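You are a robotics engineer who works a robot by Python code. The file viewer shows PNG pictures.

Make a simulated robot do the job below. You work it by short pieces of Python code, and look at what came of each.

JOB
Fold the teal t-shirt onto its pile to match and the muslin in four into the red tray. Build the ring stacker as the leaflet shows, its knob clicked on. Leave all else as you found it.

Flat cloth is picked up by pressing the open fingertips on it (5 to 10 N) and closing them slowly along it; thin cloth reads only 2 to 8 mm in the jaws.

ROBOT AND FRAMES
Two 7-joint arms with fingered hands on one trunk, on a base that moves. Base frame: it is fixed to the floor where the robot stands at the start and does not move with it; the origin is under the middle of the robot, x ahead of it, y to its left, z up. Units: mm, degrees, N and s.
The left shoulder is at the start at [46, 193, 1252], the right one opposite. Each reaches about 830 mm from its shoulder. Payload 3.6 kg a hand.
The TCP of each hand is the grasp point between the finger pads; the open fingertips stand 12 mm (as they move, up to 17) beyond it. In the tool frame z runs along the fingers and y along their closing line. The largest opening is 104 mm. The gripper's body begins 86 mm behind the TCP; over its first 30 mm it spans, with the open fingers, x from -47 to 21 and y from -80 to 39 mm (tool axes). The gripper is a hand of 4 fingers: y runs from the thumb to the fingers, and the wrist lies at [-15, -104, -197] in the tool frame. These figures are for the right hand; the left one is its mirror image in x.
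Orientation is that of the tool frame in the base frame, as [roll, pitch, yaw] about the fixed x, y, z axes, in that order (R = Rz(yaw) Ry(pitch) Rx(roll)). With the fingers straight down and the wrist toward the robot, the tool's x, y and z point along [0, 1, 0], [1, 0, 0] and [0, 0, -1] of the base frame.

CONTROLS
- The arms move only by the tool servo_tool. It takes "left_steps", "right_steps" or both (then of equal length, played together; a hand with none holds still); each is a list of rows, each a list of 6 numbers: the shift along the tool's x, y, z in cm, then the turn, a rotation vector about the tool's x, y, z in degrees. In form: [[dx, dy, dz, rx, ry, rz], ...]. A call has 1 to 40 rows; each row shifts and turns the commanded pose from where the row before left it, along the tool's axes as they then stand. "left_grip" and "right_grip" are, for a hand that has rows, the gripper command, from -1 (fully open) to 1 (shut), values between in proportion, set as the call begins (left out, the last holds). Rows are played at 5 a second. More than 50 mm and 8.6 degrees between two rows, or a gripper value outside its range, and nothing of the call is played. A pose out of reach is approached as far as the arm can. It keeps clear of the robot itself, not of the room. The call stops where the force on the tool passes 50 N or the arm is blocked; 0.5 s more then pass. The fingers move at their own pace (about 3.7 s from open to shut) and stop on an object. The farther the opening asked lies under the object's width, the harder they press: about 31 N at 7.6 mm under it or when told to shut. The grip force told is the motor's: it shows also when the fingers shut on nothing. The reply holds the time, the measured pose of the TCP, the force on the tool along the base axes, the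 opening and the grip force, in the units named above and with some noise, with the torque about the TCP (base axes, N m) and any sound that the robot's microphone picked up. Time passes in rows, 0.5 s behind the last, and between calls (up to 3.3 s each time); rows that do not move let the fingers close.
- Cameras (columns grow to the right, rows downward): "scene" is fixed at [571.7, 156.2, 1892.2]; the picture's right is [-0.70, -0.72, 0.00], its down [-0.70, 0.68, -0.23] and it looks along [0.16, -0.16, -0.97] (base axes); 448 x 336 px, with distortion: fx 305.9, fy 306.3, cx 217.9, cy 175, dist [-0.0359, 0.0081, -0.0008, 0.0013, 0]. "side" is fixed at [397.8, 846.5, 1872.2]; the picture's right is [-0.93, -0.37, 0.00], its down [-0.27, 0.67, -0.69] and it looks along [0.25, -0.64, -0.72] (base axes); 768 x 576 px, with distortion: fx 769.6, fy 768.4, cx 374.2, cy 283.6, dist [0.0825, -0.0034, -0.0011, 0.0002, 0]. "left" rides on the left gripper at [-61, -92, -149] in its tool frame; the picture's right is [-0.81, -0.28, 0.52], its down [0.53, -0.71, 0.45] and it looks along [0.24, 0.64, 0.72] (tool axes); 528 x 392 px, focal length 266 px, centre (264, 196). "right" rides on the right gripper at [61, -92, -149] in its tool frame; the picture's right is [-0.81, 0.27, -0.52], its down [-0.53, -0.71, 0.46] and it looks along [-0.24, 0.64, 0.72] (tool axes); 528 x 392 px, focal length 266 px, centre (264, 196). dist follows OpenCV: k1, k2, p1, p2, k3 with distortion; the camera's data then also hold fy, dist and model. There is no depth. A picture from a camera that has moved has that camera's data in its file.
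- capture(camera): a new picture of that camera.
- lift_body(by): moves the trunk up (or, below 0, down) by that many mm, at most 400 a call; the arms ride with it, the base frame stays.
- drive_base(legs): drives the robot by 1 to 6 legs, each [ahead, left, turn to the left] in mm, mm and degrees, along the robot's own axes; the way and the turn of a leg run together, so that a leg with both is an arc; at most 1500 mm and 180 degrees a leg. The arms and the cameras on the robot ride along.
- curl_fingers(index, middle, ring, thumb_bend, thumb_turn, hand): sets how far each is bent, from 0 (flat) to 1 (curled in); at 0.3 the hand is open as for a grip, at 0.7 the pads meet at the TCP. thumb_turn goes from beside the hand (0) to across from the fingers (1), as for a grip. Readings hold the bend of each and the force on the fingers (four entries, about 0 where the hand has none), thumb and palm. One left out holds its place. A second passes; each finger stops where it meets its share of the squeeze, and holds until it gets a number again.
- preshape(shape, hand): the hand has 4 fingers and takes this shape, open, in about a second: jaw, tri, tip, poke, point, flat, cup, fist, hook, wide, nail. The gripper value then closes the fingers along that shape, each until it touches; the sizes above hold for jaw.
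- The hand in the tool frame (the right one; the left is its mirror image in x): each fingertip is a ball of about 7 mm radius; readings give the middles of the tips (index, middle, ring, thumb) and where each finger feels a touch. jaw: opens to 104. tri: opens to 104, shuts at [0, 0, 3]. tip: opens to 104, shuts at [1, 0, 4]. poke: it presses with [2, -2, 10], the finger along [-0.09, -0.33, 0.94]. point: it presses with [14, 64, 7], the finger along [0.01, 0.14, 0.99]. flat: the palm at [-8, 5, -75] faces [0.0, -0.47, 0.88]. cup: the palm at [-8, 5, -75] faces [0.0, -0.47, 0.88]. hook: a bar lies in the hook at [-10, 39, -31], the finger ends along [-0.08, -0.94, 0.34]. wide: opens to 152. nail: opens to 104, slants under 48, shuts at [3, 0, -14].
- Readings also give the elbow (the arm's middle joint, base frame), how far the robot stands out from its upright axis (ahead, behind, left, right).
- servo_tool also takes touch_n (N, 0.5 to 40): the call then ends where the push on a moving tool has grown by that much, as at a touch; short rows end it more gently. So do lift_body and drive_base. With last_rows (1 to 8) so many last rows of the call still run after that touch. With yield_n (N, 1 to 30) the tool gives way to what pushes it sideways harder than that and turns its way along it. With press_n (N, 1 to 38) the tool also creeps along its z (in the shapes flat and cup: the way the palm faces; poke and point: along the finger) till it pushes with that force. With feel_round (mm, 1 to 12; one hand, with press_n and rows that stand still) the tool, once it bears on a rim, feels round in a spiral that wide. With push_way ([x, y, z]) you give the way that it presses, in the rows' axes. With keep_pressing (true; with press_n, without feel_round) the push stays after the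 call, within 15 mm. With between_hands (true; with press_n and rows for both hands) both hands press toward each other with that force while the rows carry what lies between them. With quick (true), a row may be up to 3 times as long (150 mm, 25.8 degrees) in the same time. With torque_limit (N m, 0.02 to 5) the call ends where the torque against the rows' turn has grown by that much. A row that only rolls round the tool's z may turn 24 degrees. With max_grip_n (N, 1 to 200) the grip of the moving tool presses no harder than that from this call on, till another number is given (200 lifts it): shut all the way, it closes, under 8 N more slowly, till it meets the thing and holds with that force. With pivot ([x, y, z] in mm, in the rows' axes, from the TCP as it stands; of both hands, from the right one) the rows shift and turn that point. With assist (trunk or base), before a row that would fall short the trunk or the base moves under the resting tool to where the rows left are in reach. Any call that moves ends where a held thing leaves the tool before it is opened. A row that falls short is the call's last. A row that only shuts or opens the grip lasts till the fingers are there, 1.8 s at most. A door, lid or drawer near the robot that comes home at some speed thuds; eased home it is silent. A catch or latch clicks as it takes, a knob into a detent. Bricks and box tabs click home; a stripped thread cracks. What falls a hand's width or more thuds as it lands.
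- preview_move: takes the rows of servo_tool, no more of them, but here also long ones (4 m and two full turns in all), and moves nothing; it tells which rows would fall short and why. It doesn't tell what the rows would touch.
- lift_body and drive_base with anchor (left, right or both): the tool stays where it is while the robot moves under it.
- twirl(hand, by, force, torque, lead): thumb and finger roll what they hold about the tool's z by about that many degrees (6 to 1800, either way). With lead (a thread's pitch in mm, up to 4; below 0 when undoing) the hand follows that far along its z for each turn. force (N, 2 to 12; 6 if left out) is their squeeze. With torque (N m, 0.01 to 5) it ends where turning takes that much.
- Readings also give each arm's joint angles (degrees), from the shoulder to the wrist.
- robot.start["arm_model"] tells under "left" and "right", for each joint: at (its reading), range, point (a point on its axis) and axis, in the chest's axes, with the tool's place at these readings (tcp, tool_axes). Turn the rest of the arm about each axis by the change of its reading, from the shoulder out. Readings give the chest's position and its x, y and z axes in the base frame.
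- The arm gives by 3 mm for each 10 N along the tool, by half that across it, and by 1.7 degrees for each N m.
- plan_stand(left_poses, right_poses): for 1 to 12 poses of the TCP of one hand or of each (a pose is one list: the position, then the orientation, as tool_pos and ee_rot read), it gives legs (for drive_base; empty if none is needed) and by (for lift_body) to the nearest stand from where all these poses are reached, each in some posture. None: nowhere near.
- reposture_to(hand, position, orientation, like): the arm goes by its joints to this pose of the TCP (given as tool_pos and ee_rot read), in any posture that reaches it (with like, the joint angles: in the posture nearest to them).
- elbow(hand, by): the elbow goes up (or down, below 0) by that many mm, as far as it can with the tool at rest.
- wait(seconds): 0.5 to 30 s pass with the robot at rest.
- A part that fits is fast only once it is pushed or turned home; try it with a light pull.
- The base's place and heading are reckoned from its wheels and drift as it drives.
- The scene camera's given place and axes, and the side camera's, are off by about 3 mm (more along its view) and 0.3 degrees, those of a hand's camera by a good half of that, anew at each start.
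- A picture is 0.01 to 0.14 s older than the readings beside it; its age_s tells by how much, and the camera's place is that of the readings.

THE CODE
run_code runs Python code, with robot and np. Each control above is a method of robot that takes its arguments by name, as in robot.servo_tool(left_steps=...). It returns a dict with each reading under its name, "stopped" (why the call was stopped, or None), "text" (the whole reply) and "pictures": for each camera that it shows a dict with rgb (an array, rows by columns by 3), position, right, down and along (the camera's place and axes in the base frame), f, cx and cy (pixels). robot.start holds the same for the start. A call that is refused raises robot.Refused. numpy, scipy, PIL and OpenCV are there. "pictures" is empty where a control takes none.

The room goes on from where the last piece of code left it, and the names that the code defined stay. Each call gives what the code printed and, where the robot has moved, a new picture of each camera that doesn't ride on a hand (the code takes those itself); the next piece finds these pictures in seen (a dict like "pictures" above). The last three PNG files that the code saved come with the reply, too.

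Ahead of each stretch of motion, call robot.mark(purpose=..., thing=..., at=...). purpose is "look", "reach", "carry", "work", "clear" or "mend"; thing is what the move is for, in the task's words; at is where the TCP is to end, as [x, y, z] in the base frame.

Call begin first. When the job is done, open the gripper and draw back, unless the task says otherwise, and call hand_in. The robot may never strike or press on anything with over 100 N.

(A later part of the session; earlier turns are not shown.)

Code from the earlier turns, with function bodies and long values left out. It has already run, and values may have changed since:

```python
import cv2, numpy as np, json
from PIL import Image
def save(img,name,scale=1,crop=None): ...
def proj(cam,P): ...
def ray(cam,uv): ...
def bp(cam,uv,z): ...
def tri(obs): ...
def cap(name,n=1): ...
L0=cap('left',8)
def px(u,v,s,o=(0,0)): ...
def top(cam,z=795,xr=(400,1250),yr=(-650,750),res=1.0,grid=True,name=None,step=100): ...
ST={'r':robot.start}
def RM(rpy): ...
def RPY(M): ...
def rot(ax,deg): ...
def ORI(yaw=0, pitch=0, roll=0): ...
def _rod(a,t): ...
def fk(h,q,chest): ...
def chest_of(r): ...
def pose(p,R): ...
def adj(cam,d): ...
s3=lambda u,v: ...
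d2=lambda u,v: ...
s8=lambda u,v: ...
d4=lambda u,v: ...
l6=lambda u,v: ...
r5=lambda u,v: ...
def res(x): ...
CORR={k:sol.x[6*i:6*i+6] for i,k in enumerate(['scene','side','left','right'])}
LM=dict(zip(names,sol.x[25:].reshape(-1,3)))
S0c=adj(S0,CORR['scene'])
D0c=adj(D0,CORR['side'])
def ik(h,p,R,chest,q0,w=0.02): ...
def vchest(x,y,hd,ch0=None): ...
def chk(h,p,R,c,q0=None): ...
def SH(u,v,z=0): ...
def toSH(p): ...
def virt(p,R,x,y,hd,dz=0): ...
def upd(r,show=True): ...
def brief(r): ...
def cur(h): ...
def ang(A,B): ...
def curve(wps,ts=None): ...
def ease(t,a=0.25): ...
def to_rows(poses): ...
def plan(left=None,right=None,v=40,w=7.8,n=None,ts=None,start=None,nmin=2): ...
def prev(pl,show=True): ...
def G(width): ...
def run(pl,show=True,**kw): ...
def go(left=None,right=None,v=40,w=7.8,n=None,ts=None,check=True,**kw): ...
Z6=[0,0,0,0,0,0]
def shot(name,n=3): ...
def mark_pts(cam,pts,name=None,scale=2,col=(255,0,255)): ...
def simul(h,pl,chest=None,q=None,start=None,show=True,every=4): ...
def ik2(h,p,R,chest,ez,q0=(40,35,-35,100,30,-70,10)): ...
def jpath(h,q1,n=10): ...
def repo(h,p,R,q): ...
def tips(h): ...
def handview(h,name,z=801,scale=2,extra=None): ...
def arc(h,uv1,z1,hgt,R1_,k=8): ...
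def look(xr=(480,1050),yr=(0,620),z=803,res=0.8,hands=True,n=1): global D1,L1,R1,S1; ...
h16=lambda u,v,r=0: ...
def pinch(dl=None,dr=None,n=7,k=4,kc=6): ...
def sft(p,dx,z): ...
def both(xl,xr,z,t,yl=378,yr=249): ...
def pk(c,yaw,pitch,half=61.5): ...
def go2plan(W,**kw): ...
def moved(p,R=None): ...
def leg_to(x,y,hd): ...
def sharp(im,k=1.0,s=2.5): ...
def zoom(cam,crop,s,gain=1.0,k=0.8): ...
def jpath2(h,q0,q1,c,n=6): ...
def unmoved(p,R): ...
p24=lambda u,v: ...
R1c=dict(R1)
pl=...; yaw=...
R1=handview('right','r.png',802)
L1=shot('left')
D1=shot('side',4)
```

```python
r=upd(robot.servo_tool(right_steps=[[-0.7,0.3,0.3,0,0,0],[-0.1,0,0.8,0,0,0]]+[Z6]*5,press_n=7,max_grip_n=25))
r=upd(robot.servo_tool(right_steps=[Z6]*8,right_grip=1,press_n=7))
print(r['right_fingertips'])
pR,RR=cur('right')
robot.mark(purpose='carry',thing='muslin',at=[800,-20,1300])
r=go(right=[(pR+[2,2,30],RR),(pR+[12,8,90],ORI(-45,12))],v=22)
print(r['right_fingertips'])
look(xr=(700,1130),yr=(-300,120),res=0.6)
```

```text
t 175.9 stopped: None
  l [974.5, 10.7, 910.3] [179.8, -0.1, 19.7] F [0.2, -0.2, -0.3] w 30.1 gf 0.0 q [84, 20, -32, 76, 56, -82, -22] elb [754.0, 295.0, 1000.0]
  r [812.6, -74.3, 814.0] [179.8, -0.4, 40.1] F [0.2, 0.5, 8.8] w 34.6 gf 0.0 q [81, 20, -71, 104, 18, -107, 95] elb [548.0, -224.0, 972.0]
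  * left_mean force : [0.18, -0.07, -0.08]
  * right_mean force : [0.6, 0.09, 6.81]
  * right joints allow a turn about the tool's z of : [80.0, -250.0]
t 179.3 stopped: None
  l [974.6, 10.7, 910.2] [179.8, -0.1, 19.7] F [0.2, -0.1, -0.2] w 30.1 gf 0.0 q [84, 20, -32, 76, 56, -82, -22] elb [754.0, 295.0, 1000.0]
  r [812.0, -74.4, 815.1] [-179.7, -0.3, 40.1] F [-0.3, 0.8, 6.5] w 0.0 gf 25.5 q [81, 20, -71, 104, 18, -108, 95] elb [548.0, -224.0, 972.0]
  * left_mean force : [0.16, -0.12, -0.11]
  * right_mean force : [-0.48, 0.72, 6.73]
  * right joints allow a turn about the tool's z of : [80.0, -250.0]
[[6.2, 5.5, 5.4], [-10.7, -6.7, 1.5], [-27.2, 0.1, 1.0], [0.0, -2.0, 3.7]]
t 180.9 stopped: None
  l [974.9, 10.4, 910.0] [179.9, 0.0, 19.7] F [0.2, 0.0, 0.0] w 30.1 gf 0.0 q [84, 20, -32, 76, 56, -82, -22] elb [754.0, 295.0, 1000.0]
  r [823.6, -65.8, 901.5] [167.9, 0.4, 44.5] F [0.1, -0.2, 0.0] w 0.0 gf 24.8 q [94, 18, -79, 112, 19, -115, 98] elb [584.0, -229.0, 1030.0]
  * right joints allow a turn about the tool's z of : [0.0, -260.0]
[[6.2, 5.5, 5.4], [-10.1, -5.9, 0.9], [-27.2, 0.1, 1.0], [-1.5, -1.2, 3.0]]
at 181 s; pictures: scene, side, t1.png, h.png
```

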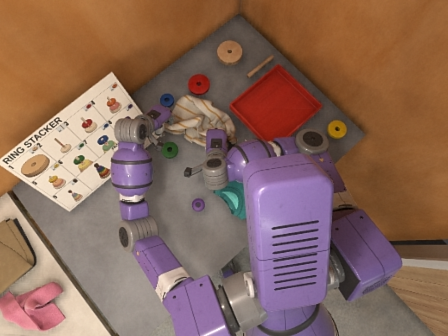

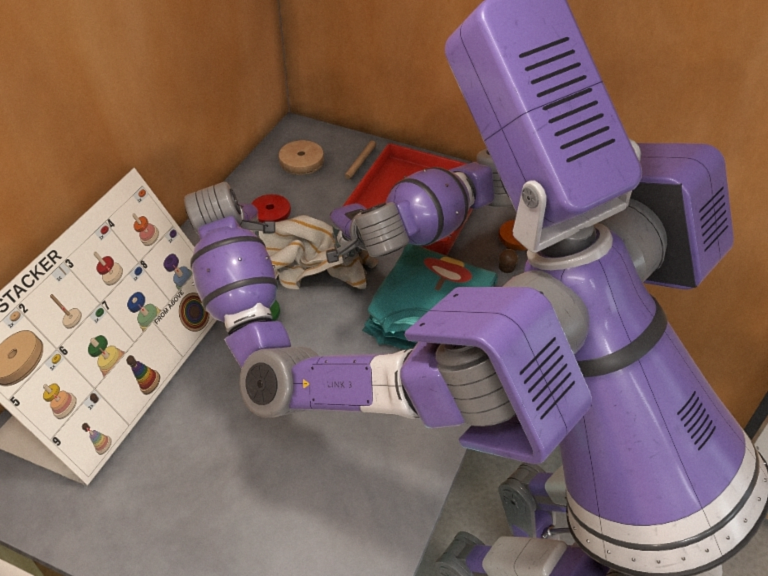

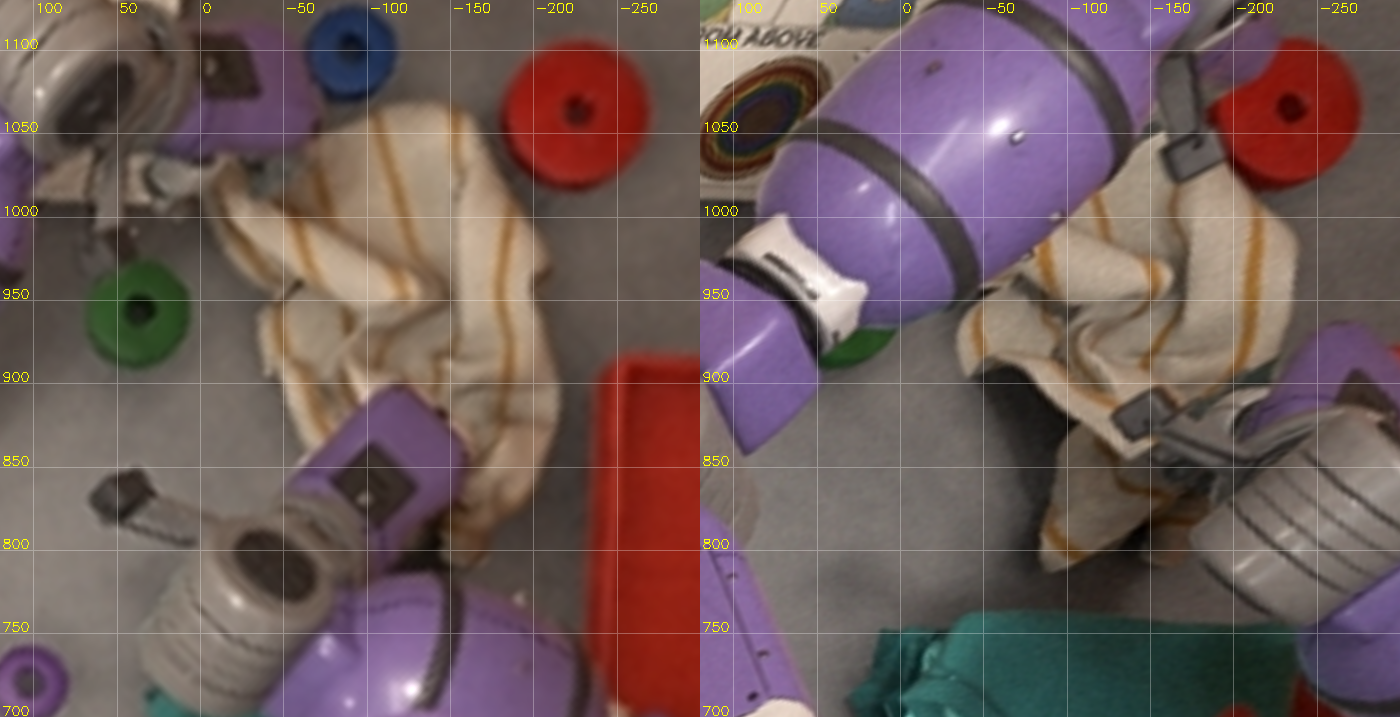

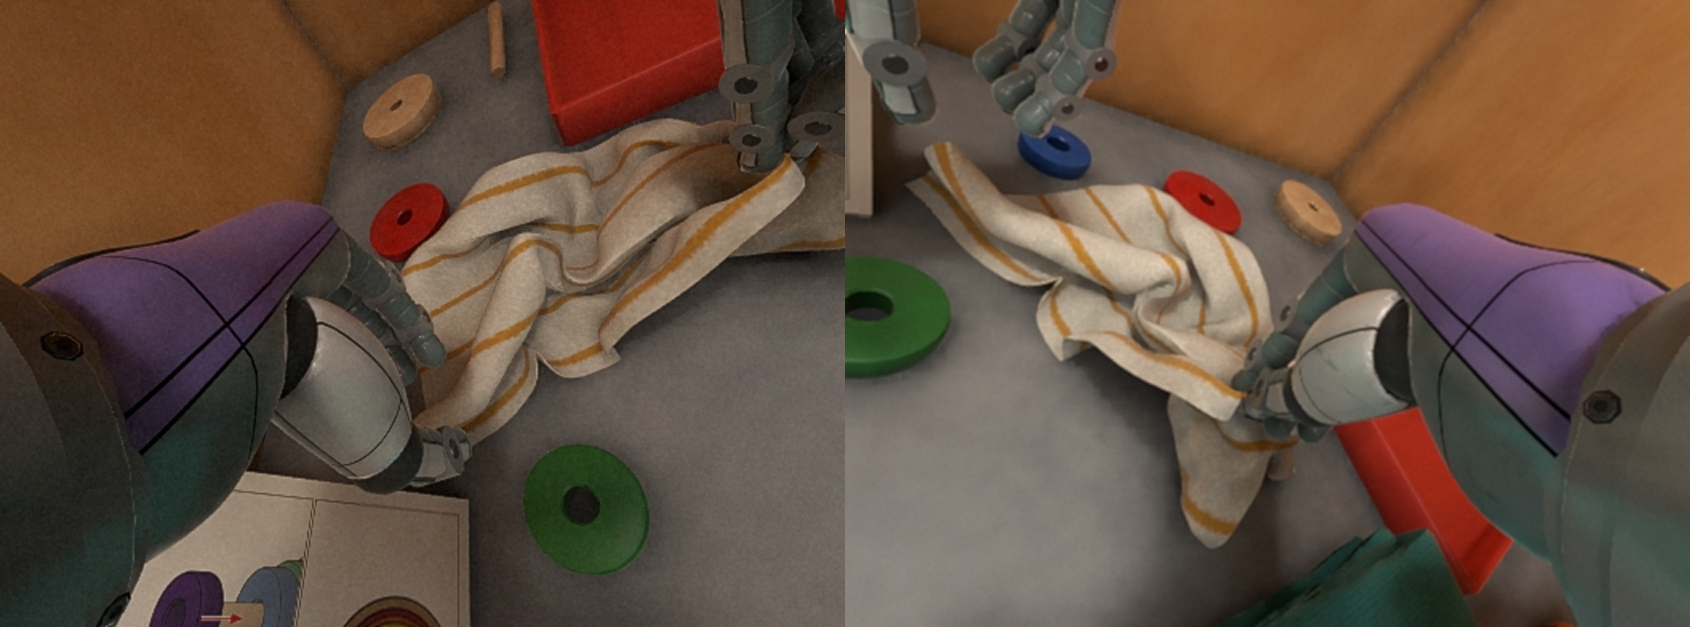

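```python
pl=plan(right=[([850,-65,1020],ORI(-28,35)),([850,-55,1180],ORI(-10,62))],left=[([900,130,935],ORI(-68,15)),([790,260,950],ORI(-62,35))],v=30)
ok=prev(pl);simul('left',pl,every=20);simul('right',pl,every=5)
if ok:
    r=run(pl,left_grip=G(70));print(r['right_fingertips'])
    r=upd(robot.lift_body(by=140));print(r['chest position'],r['trunk travel left (down, up)'])
    L1=shot('left',3);R1=shot('right',3);save(L1,'l.png',2);save(R1,'r.png',2)
```

```text
rows 14 every row is in reach
l 0 [973.  14. 911.] [ 83.  21. -31.  78.  57. -82. -21.] 0.0 [753. 300. 998.]
l 13 [790. 260. 950.] [  9.  27.  43. 134.  94. -73. -40.] 0.0 [469. 472. 895.]
r 0 [825. -66. 905.] [  96.   18.  -80.  112.   20. -115.   98.] 0.0 [ 586. -231. 1035.]
r 5 [ 849.  -65. 1002.] [ 106.   23.  -85.  122.   10. -109.   91.] 0.0 [ 587. -256. 1088.]
r 10 [ 850.  -58. 1140.] [117.  33. -85. 134.  -2. -95.  86.] 0.0 [ 557. -298. 1143.]
r 13 [ 850.  -55. 1180.] [119.  35. -84. 135.  -5. -89.  86.] 0.0 [ 546. -308. 1156.]
t 184.2 stopped: None
  l [789.9, 260.3, 950.8] [145.1, 0.2, 28.0] F [-1.3, -1.6, 0.7] w 67.7 gf 0.2 q [5, 31, 42, 134, 96, -67, -40] elb [463.0, 493.0, 911.0]
  r [850.3, -55.6, 1180.3] [117.9, -0.1, 80.3] F [0.1, -1.4, -0.4] w 0.0 gf 24.6 q [117, 36, -82, 135, -5, -88, 84] elb [545.0, -308.0, 1148.0]
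  * left joints allow a turn about the tool's z of : [190.0, -20.0]
  * right joints allow a turn about the tool's z of : [80.0, -80.0]
[[7.6, 4.0, 4.8], [-11.6, -5.7, 1.4], [-27.2, 0.1, 1.0], [-2.0, 0.0, 2.3]]
t 186.8 stopped: None
  l [790.1, 260.2, 1088.9] [145.1, 0.2, 27.9] F [-1.2, -1.2, 0.9] w 67.7 gf 0.2 q [-5, 38, 30, 124, 92, -62, -40] elb [460.0, 518.0, 1067.0]
  r [851.2, -55.7, 1317.7] [118.3, 0.0, 80.3] F [0.0, -1.6, -0.2] w 0.0 gf 24.7 q [59, 17, -42, 123, -14, -68, 45] elb [494.0, -200.0, 1125.0]
[338.1, 142.8, 1307.7] [-526.0, 10.0]
at 190 s; pictures: scene, side, l.png, r.png
```

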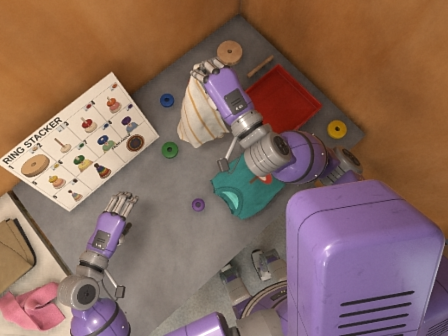

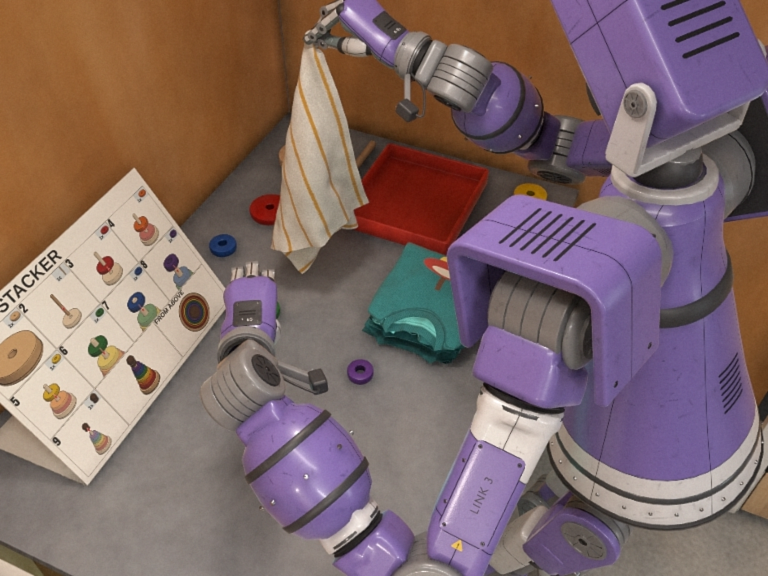

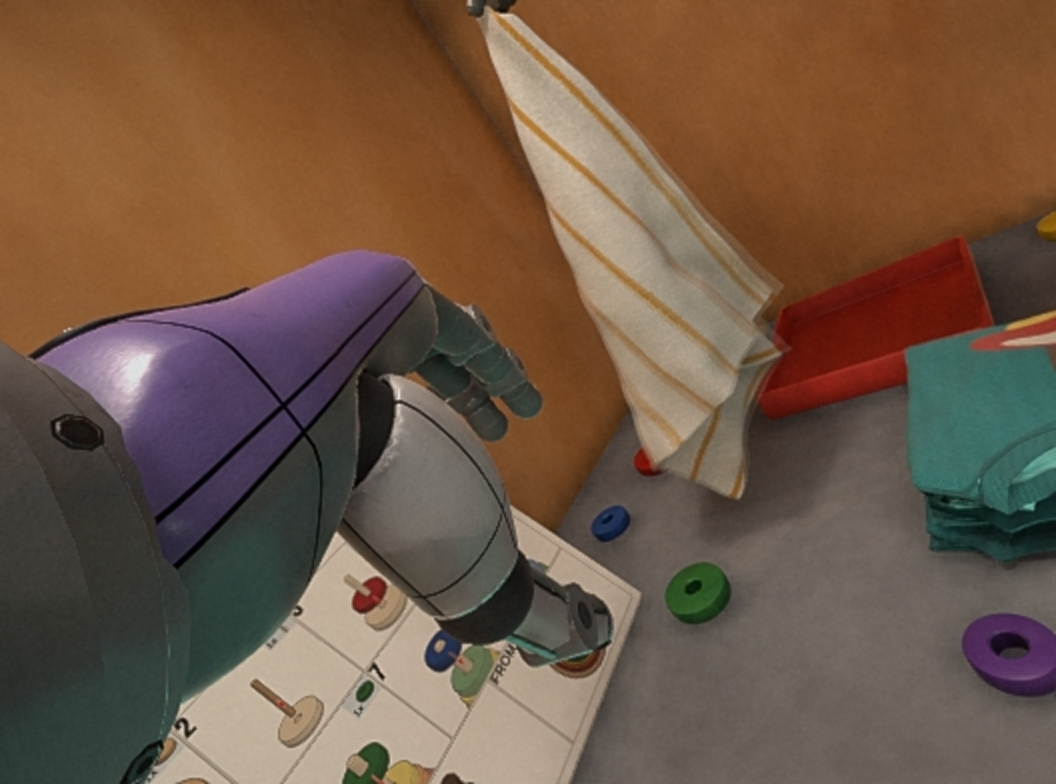

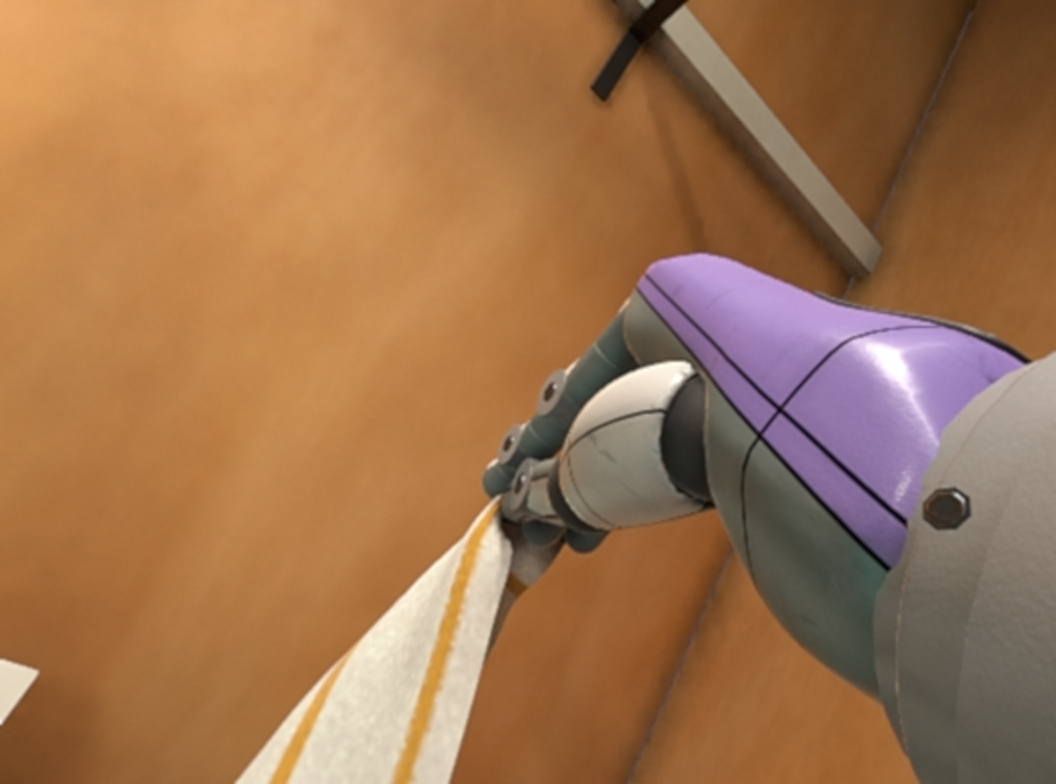

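```python
L1=shot('left',1);D1=shot('side',1);S1=shot('scene',1);L2=shot('left',1)
print(np.abs(L1['rgb'].astype(int)-L2['rgb']).mean())
Image.fromarray(zoom(L2,(280,80,420,260),6,1.3)).save('t1.png')
Image.fromarray(zoom(D1,(255,110,395,290),6,1.1)).save('t2.png')
Image.fromarray(zoom(S1,(165,50,255,165),9,1.0)).save('t3.png')
```

```text
3.057259456813028
at 190 s; pictures: t1.png, t2.png, t3.png
```

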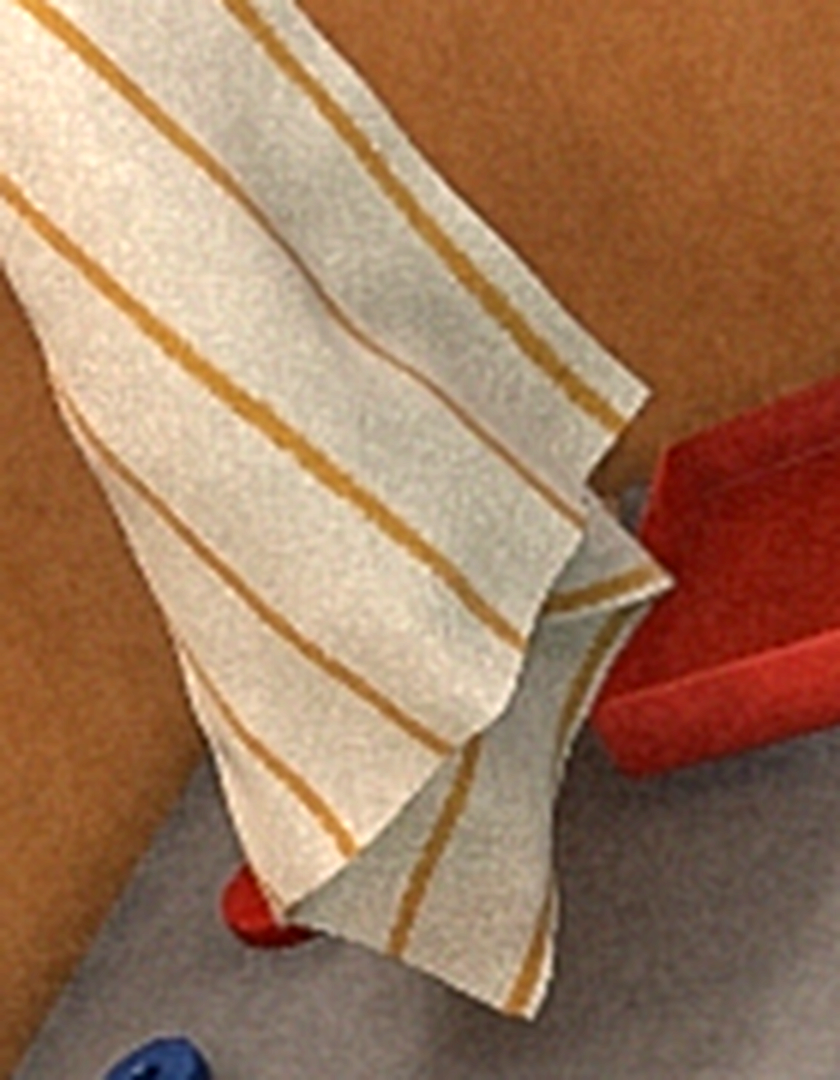

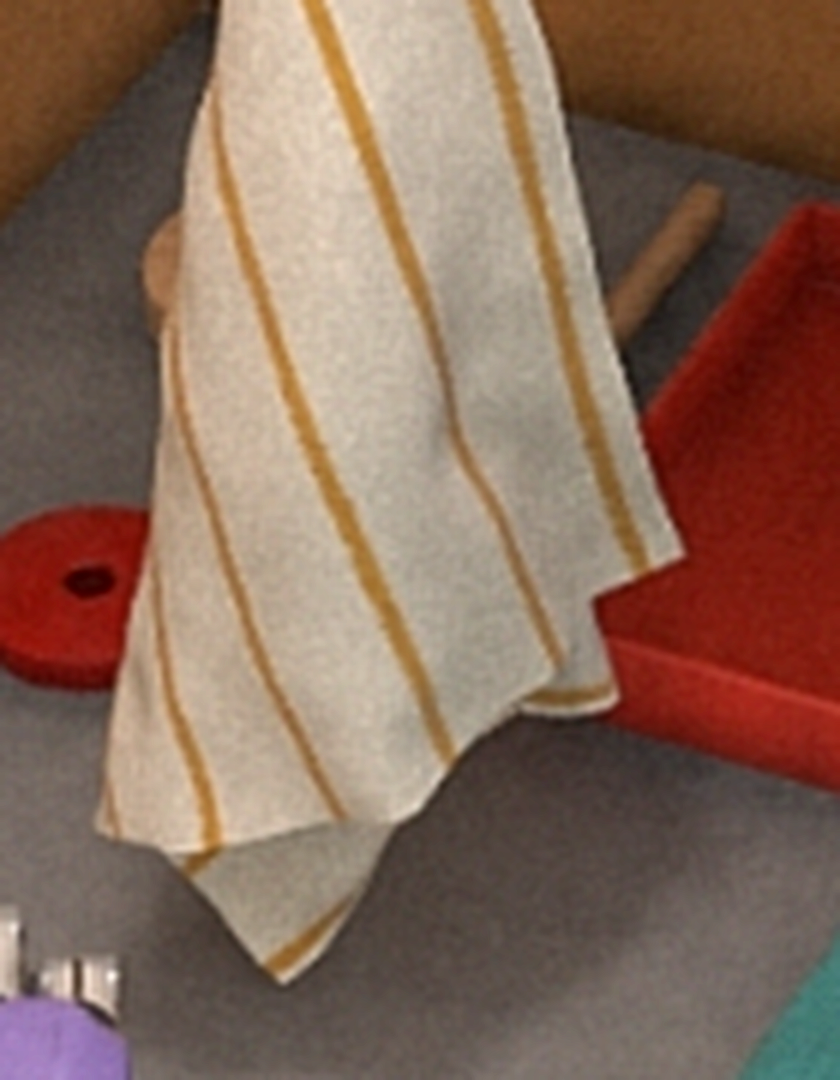

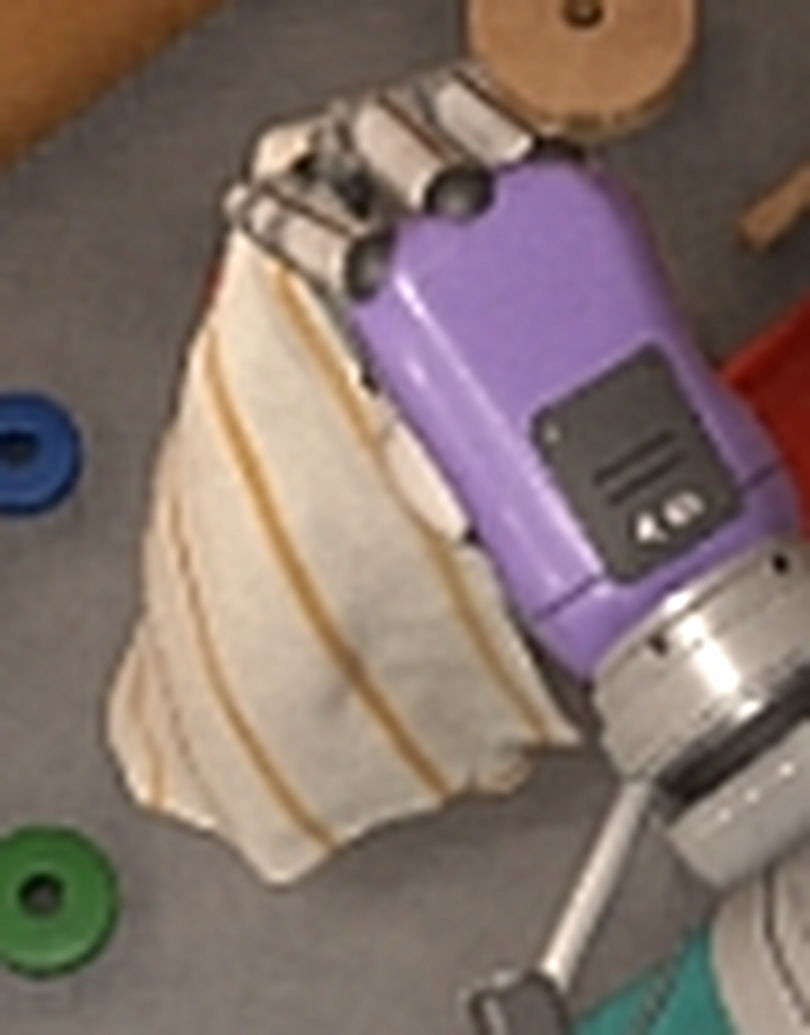

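```python
OFF=np.array([2.5,6.5,0])
def odo(c): d=dict(c);d['position']=c['position']+OFF;return d
a=lambda u,v:px(u,v,6,(280,80));b=lambda u,v:px(u,v,6,(255,110));c_=lambda u,v:px(u,v,9,(165,50))
Do,So=odo(D1),odo(S1);PT={}
for n,o in {'B':[(L2,a(651,390)),(Do,b(686,555)),(So,c_(580,742))],'s1':[(L2,a(618,428)),(Do,b(643,572)),(So,c_(546,737))],'s2':[(L2,a(583,525)),(Do,b(558,665)),(So,c_(445,797))],
 's3':[(L2,a(523,645)),(Do,b(452,763)),(So,c_(333,848))],'s4':[(L2,a(452,750)),(Do,b(343,818))],'s5':[(L2,a(352,855)),(Do,b(210,848))],'D?':[(L2,a(675,583)),(Do,b(620,700))],'C':[(L2,a(530,1020)),(Do,b(283,983))]}.items():
    PT[n],e=tri(o);print(n,PT[n],e)
A=cur('right')[0];print('AB',np.linalg.norm(PT['B']-A),'AC',np.linalg.norm(PT['C']-A),'AD',np.linalg.norm(PT['D?']-A))
```

```text
B [ 788.9 -104.  1001. ] [1.2 0.8 1.1]
s1 [799.9 -98.2 996.1] [1.  1.1 0.9]
s2 [810.7 -60.6 987. ] [1.7 1.1 1.1]
s3 [827.5 -22.2 976. ] [1.6 1.3 1. ]
s4 [8.509e+02 4.000e-01 9.646e+02] [1.8 1.8]
s5 [890.5   8.9 946.6] [1.7 1.7]
D? [806.3 -94.2 945.6] [0.3 0.3]
C [900.8 -42.8 837.7] [0.8 0.8]
AB 326.3634017471935 AC 482.7282568899401 AD 376.7713763013321
at 190 s; pictures: none, as the robot has not moved
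```

```python
cp,cR=chest_of(ST['r']);bx,by,bh=ST['r']['robot x, y, heading'];nb=(0,0,0);c0=moved(cp,cR)
def HOR(head,down=0,over=True):
    z=rot([0,0,1],head)@np.array([np.cos(np.radians(down)),0,-np.sin(np.radians(down))])
    y=rot([0,0,1],head)@np.array([0,-1. if over else 1.,0]);return np.stack([np.cross(y,z),y,z],1)
qr0=ST['r']['right_joint angles'];ql0=ST['r']['left_joint angles']
pA,RA=moved(*cur('right'));pB=moved(PT['B']);print(pA.round(),pB.round(),moved(*cur('left'))[0].round())
for yawrel,pos in [(10,(540,60)),(-10,(560,60)),(-20,(560,30)),(-30,(560,0))]:
    q,e=ik('right',np.array([pos[0],pos[1],1300.]),ORI(yawrel,62),c0,qr0)
    B=np.array([pos[0],pos[1],1300.])+rot([0,0,1],yawrel-10)@(pB-pA)+[0,0,14]
    print('R',yawrel,pos,q.round(),round(e,1),'B',B.round(),'inward',yawrel+63)
    for over in (True,False):
        for down in (0,30):
            hd=yawrel+63-30
            st={'left':moved(*cur('left'))};pl=plan(left=[(B,HOR(hd,down,over))],start=st)
            q,_=simul('left',pl,c0,ql0,st['left'],show=False);p,R,pts=fk('left',q,c0)
            print('    L over',over,'down',down,'hd',hd,q.round(),'err',np.linalg.norm(p-B).round(),'elbow',pts[3].round(),'wrist',pts[5].round())
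```

```text
[ 543.  -11. 1318.] [ 501.  -77. 1001.] [ 376.  265. 1089.]
R 10 (540, 60) [ 59.   7. -49. 115. -25. -70.  48.] 0.0 B [498.  -7. 997.] inward 73
    L over True down 0 hd 43 [ 11. -13. -35.  88. -92. -41. -11.] err 0.0 elbow [  47.  103. 1006.] wrist [ 283.  -65. 1012.]
    L over True down 30 hd 43 [ 24.  -4. -42. 102. -39. -67. -25.] err 0.0 elbow [ 115.  150. 1011.] wrist [ 308.  -42. 1109.]
    L over False down 0 hd 43 [  48.  -23.   59.    2.  164. -105. -140.] err 103.0 elbow [ 210.   92. 1082.] wrist [365. -37. 874.]
    L over False down 30 hd 43 [  44.  -23.  -42.   55.  -55. -115.  172.] err 22.0 elbow [ 191.   51. 1088.] wrist [ 392. -157. 1085.]
R -10 (560, 60) [ 65.  -4. -55. 101. -43. -85.  53.] 0.0 B [498.  11. 997.] inward 53
    L over True down 0 hd 23 [  2. -12. -19. 102. -26.  -8. -79.] err 0.0 elbow [-1.000e+00  1.150e+02  1.001e+03] wrist [ 276.   30. 1012.]
    L over True down 30 hd 23 [ 20.   6. -34. 112. -11. -55. -49.] err 0.0 elbow [  92.  206. 1002.] wrist [ 307.   44. 1109.]
    L over False down 0 hd 23 [   1.  -23.    4.   91.  164.  -19. -102.] err 51.0 elbow [-1.000e+00  7.100e+01  1.015e+03] wrist [279.  77. 944.]
    L over False down 30 hd 23 [  39.  -23.  -40.   61.  -64. -111.  161.] err 0.0 elbow [ 171.   51. 1073.] wrist [ 375. -154. 1083.]
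R -20 (560, 30) [ 66.  -5. -56.  98. -49. -93.  54.] 0.0 B [490.  -7. 997.] inward 43
    L over True down 0 hd 13 [  4.  -2. -25. 104.  -5. -10. -89.] err 0.0 elbow [ 12. 170. 992.] wrist [ 275.   50. 1012.]
    L over True down 30 hd 13 [ 20.   9. -33. 114.   2. -52. -58.] err 0.0 elbow [  94.  222. 1003.] wrist [ 308.   58. 1109.]
    L over False down 0 hd 13 [  -1.  -23.   -0.   94.  164.  -14. -101.] err 45.0 elbow [ -13.   69. 1017.] wrist [270.  63. 955.]
    L over False down 30 hd 13 [  30.  -23.  -39.   71.  -71. -102.  153.] err 0.0 elbow [ 134.   52. 1051.] wrist [ 340. -149. 1083.]
R -30 (560, 0) [  68.   -5.  -56.   93.  -53. -100.   54.] 0.0 B [485. -24. 997.] inward 33
    L over True down 0 hd 3 [  9.   8. -31. 104.  16. -10. -99.] err 0.0 elbow [ 37. 222. 993.] wrist [ 283.   70. 1012.]
    L over True down 30 hd 3 [ 22.  12. -33. 113.  16. -49. -68.] err 0.0 elbow [ 103.  239. 1008.] wrist [ 316.   71. 1109.]
    L over False down 0 hd 3 [  -3.  -23.   -3.   95.  164.  -12. -100.] err 38.0 elbow [ -19.   68. 1018.] wrist [265.  49. 960.]
    L over False down 30 hd 3 [ 23. -23. -38.  80. -75. -91. 145.] err 0.0 elbow [  99.   52. 1037.] wrist [ 312. -138. 1083.]
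at 190 s; pictures: none, as the robot has not moved
```

```python
robot.mark(purpose='carry',thing='muslin (to the free part of the table)',at=[770,340,1310])
r=upd(robot.drive_base(legs=[leg_to(200,348,-2)]));print(r['robot x, y, heading'])
def rel(p):
    bx,by,bh=ST['r']['robot x, y, heading'];return rot([0,0,1],bh)@np.array(p,float)+[bx,by,0]
bh=ST['r']['robot x, y, heading'][2]
Apos=rel([575,25,1310]);Bpred=Apos+rot([0,0,1],bh-35)@(pB-pA)
Rl=HOR(bh+10,30,True);pre=Bpred+[0,0,18]-Rl[:,2]*90+[0,15,0]
pl=plan(right=[(Apos,ORI(bh-25,62))],left=[(pre,Rl)],v=30)
ok=prev(pl);simul('left',pl,every=4);simul('right',pl,every=20);print(Bpred)
```

```text
t 192.1 stopped: None
  l [591.0, 595.1, 1090.2] [144.9, 0.1, 45.6] F [-0.6, -1.7, 0.9] w 67.7 gf 0.0 q [-5, 38, 30, 124, 92, -62, -40] elb [198.0, 740.0, 1067.0]
  r [744.5, 313.1, 1320.2] [118.1, 0.1, 98.0] F [0.6, -1.3, -0.1] w 0.0 gf 24.5 q [60, 17, -42, 123, -14, -69, 45] elb [450.0, 66.0, 1126.0]
[205.5, 347.0, -2.7]
rows 13 every row is in reach
l 0 [ 592.  591. 1090.] [ -5.  37.  29. 125.  91. -61. -40.] 0.0 [ 199.  739. 1067.]
l 4 [ 604.  501. 1078.] [  2.  34.   9. 137.  62. -58. -40.] 0.0 [ 228.  717. 1048.]
l 8 [ 620.  389. 1065.] [ 14.  22. -21. 139.  22. -65. -47.] 0.0 [ 279.  639. 1013.]
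l 12 [ 630.  323. 1056.] [ 19.  13. -37. 132.   3. -66. -55.] 0.0 [ 301.  589. 1005.]
r 0 [ 745.  314. 1320.] [ 60.  17. -42. 123. -15. -69.  45.] 0.0 [ 451.   69. 1127.]
r 12 [ 781.  345. 1310.] [ 68.  -8. -53.  90. -52. -93.  54.] 0.0 [ 480.  208. 1160.]
[707.09868322 317.5554803  993.3       ]
at 193 s; pictures: scene, side
```

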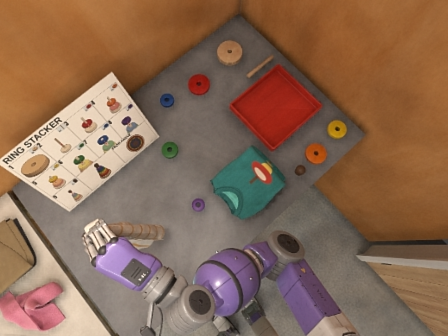

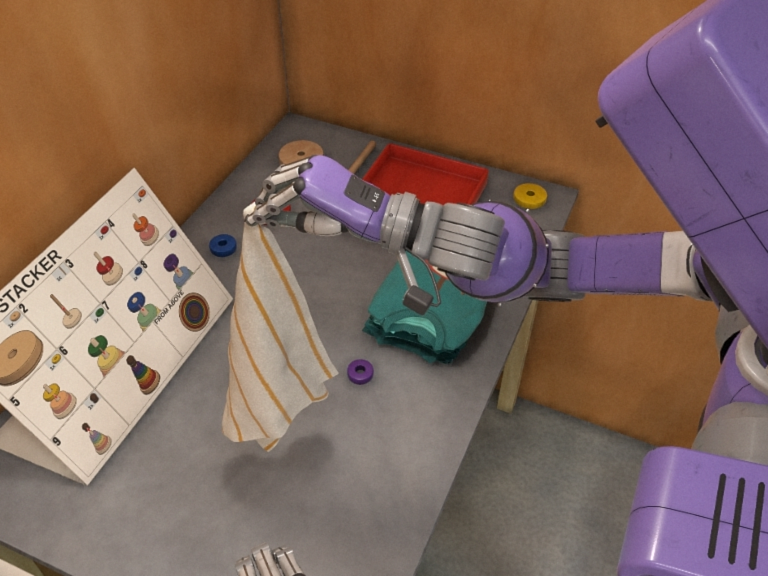

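```python
robot.mark(purpose='reach',thing='muslin (second corner)',at=[715,325,1010])
r=run(pl,left_grip=G(44))
for i in range(3): L1=shot('left',1)
L2=shot('left',1);D1=shot('side',1);S1=shot('scene',1)
print(np.abs(L1['rgb'].astype(int)-L2['rgb']).mean())
mark_pts(L2,{'B':Bpred},'l.png',2.4);mark_pts(odo(D1),{'B':Bpred},'t2.png',2);
```

```text
t 196.9 stopped: None
  l [630.2, 322.4, 1056.7] [-179.6, -60.0, 7.1] F [-2.0, -2.7, 0.3] w 43.7 gf 0.0 q [20, 15, -39, 132, 2, -66, -52] elb [308.0, 596.0, 1008.0]
  r [781.3, 344.7, 1310.5] [117.9, 0.0, 62.3] F [1.0, -0.2, 0.1] w 0.0 gf 25.0 q [74, -4, -61, 90, -44, -99, 60] elb [496.0, 186.0, 1188.0]
  * left joints allow a turn about the tool's z of : [20.0, -30.0]
  * right joints allow a turn about the tool's z of : [50.0, -200.0]
19.50607799938157
at 200 s; pictures: scene, side, l.png, t2.png
```

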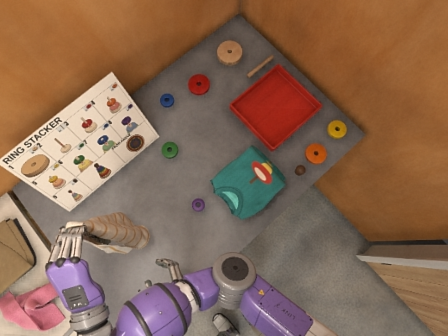

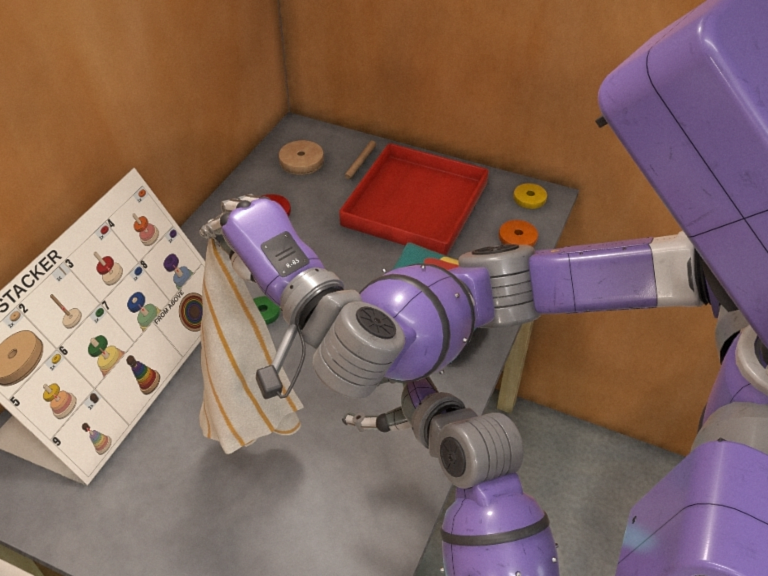

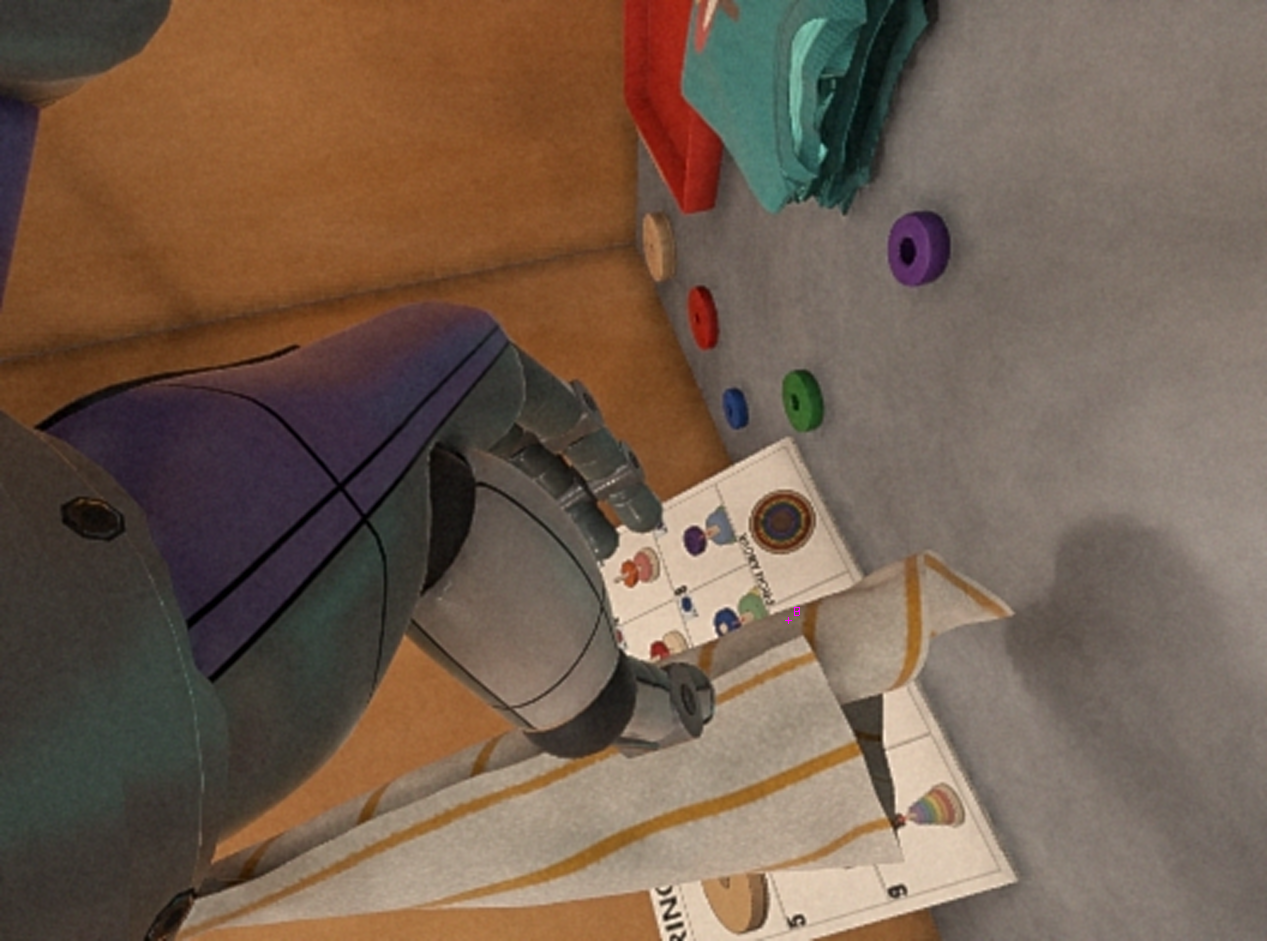

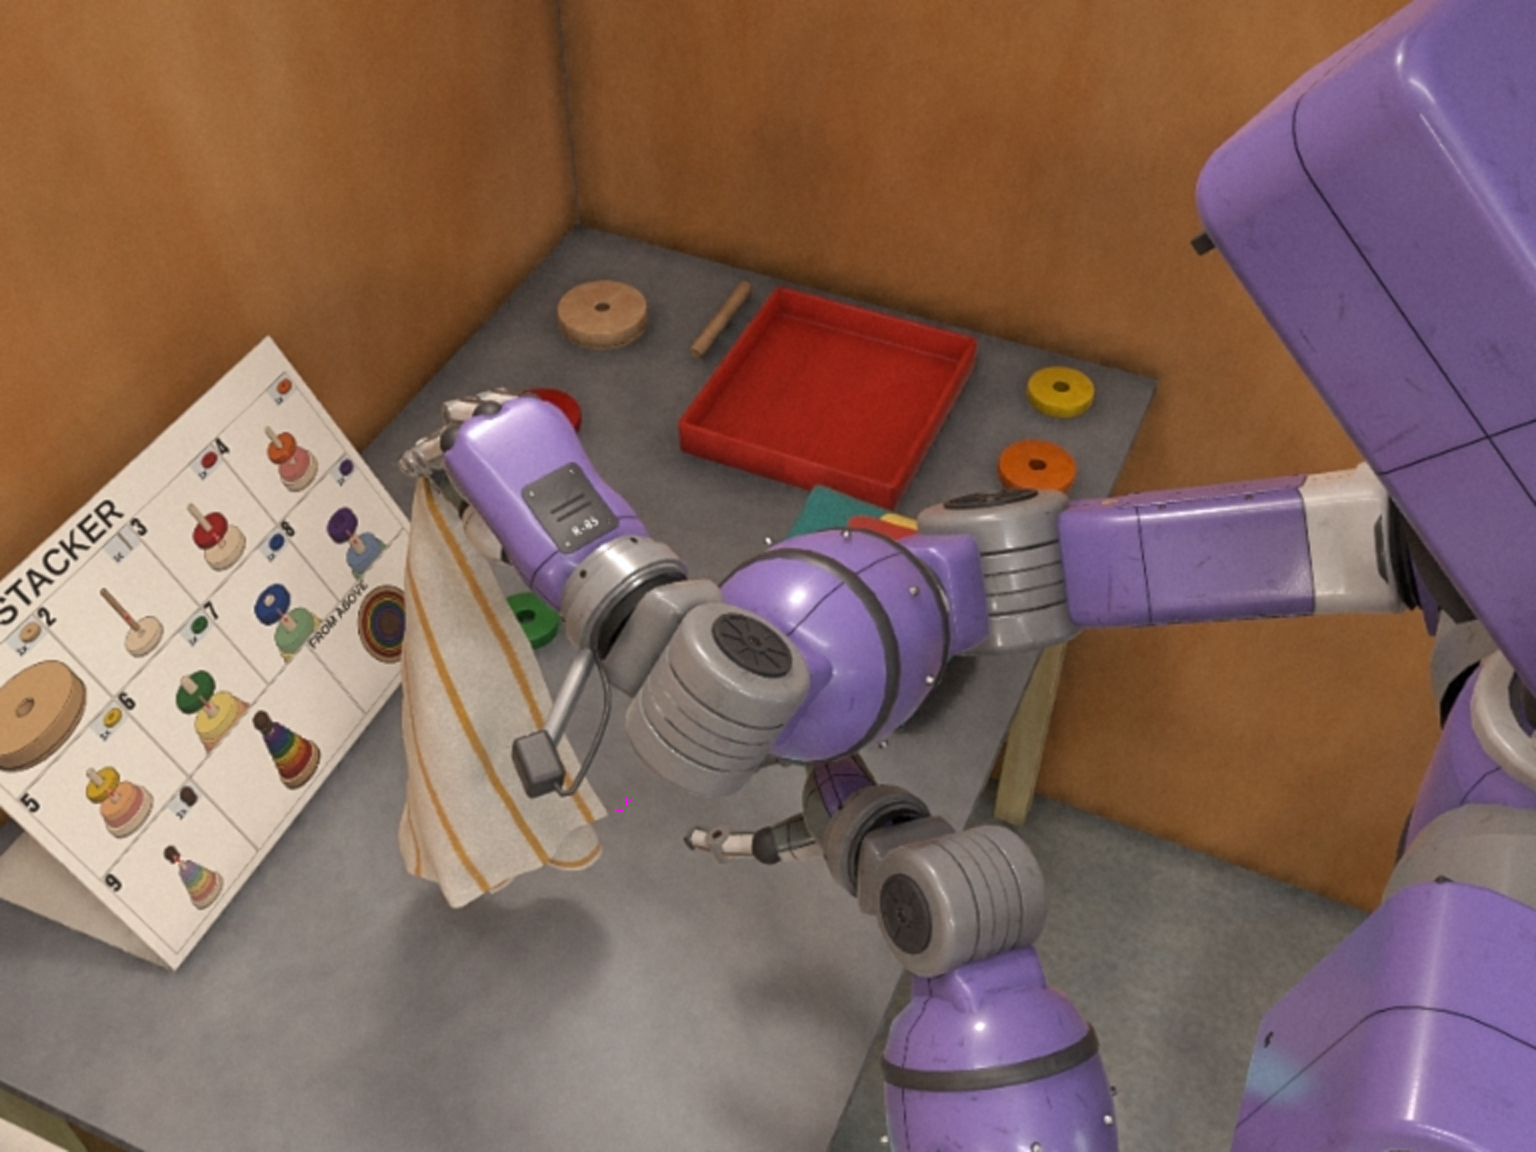

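```python
r=upd(robot.wait(seconds=4),False)
L1=shot('left',1);L2=shot('left',1);D1=shot('side',1);S1=shot('scene',1);R1=shot('right',1)
Image.fromarray(np.hstack([zoom(c,(260,210,440,380),4,1.3) for c in (L1,L2)])).save('t1.png')
Image.fromarray(np.hstack([zoom(D1,(190,350,330,470),6,1.1),zoom(S1,(100,195,190,275),9,1.0)])).save('t2.png')
print(r['time'])
```

```text
203.8
at 204 s; pictures: scene, side, t1.png, t2.png
```

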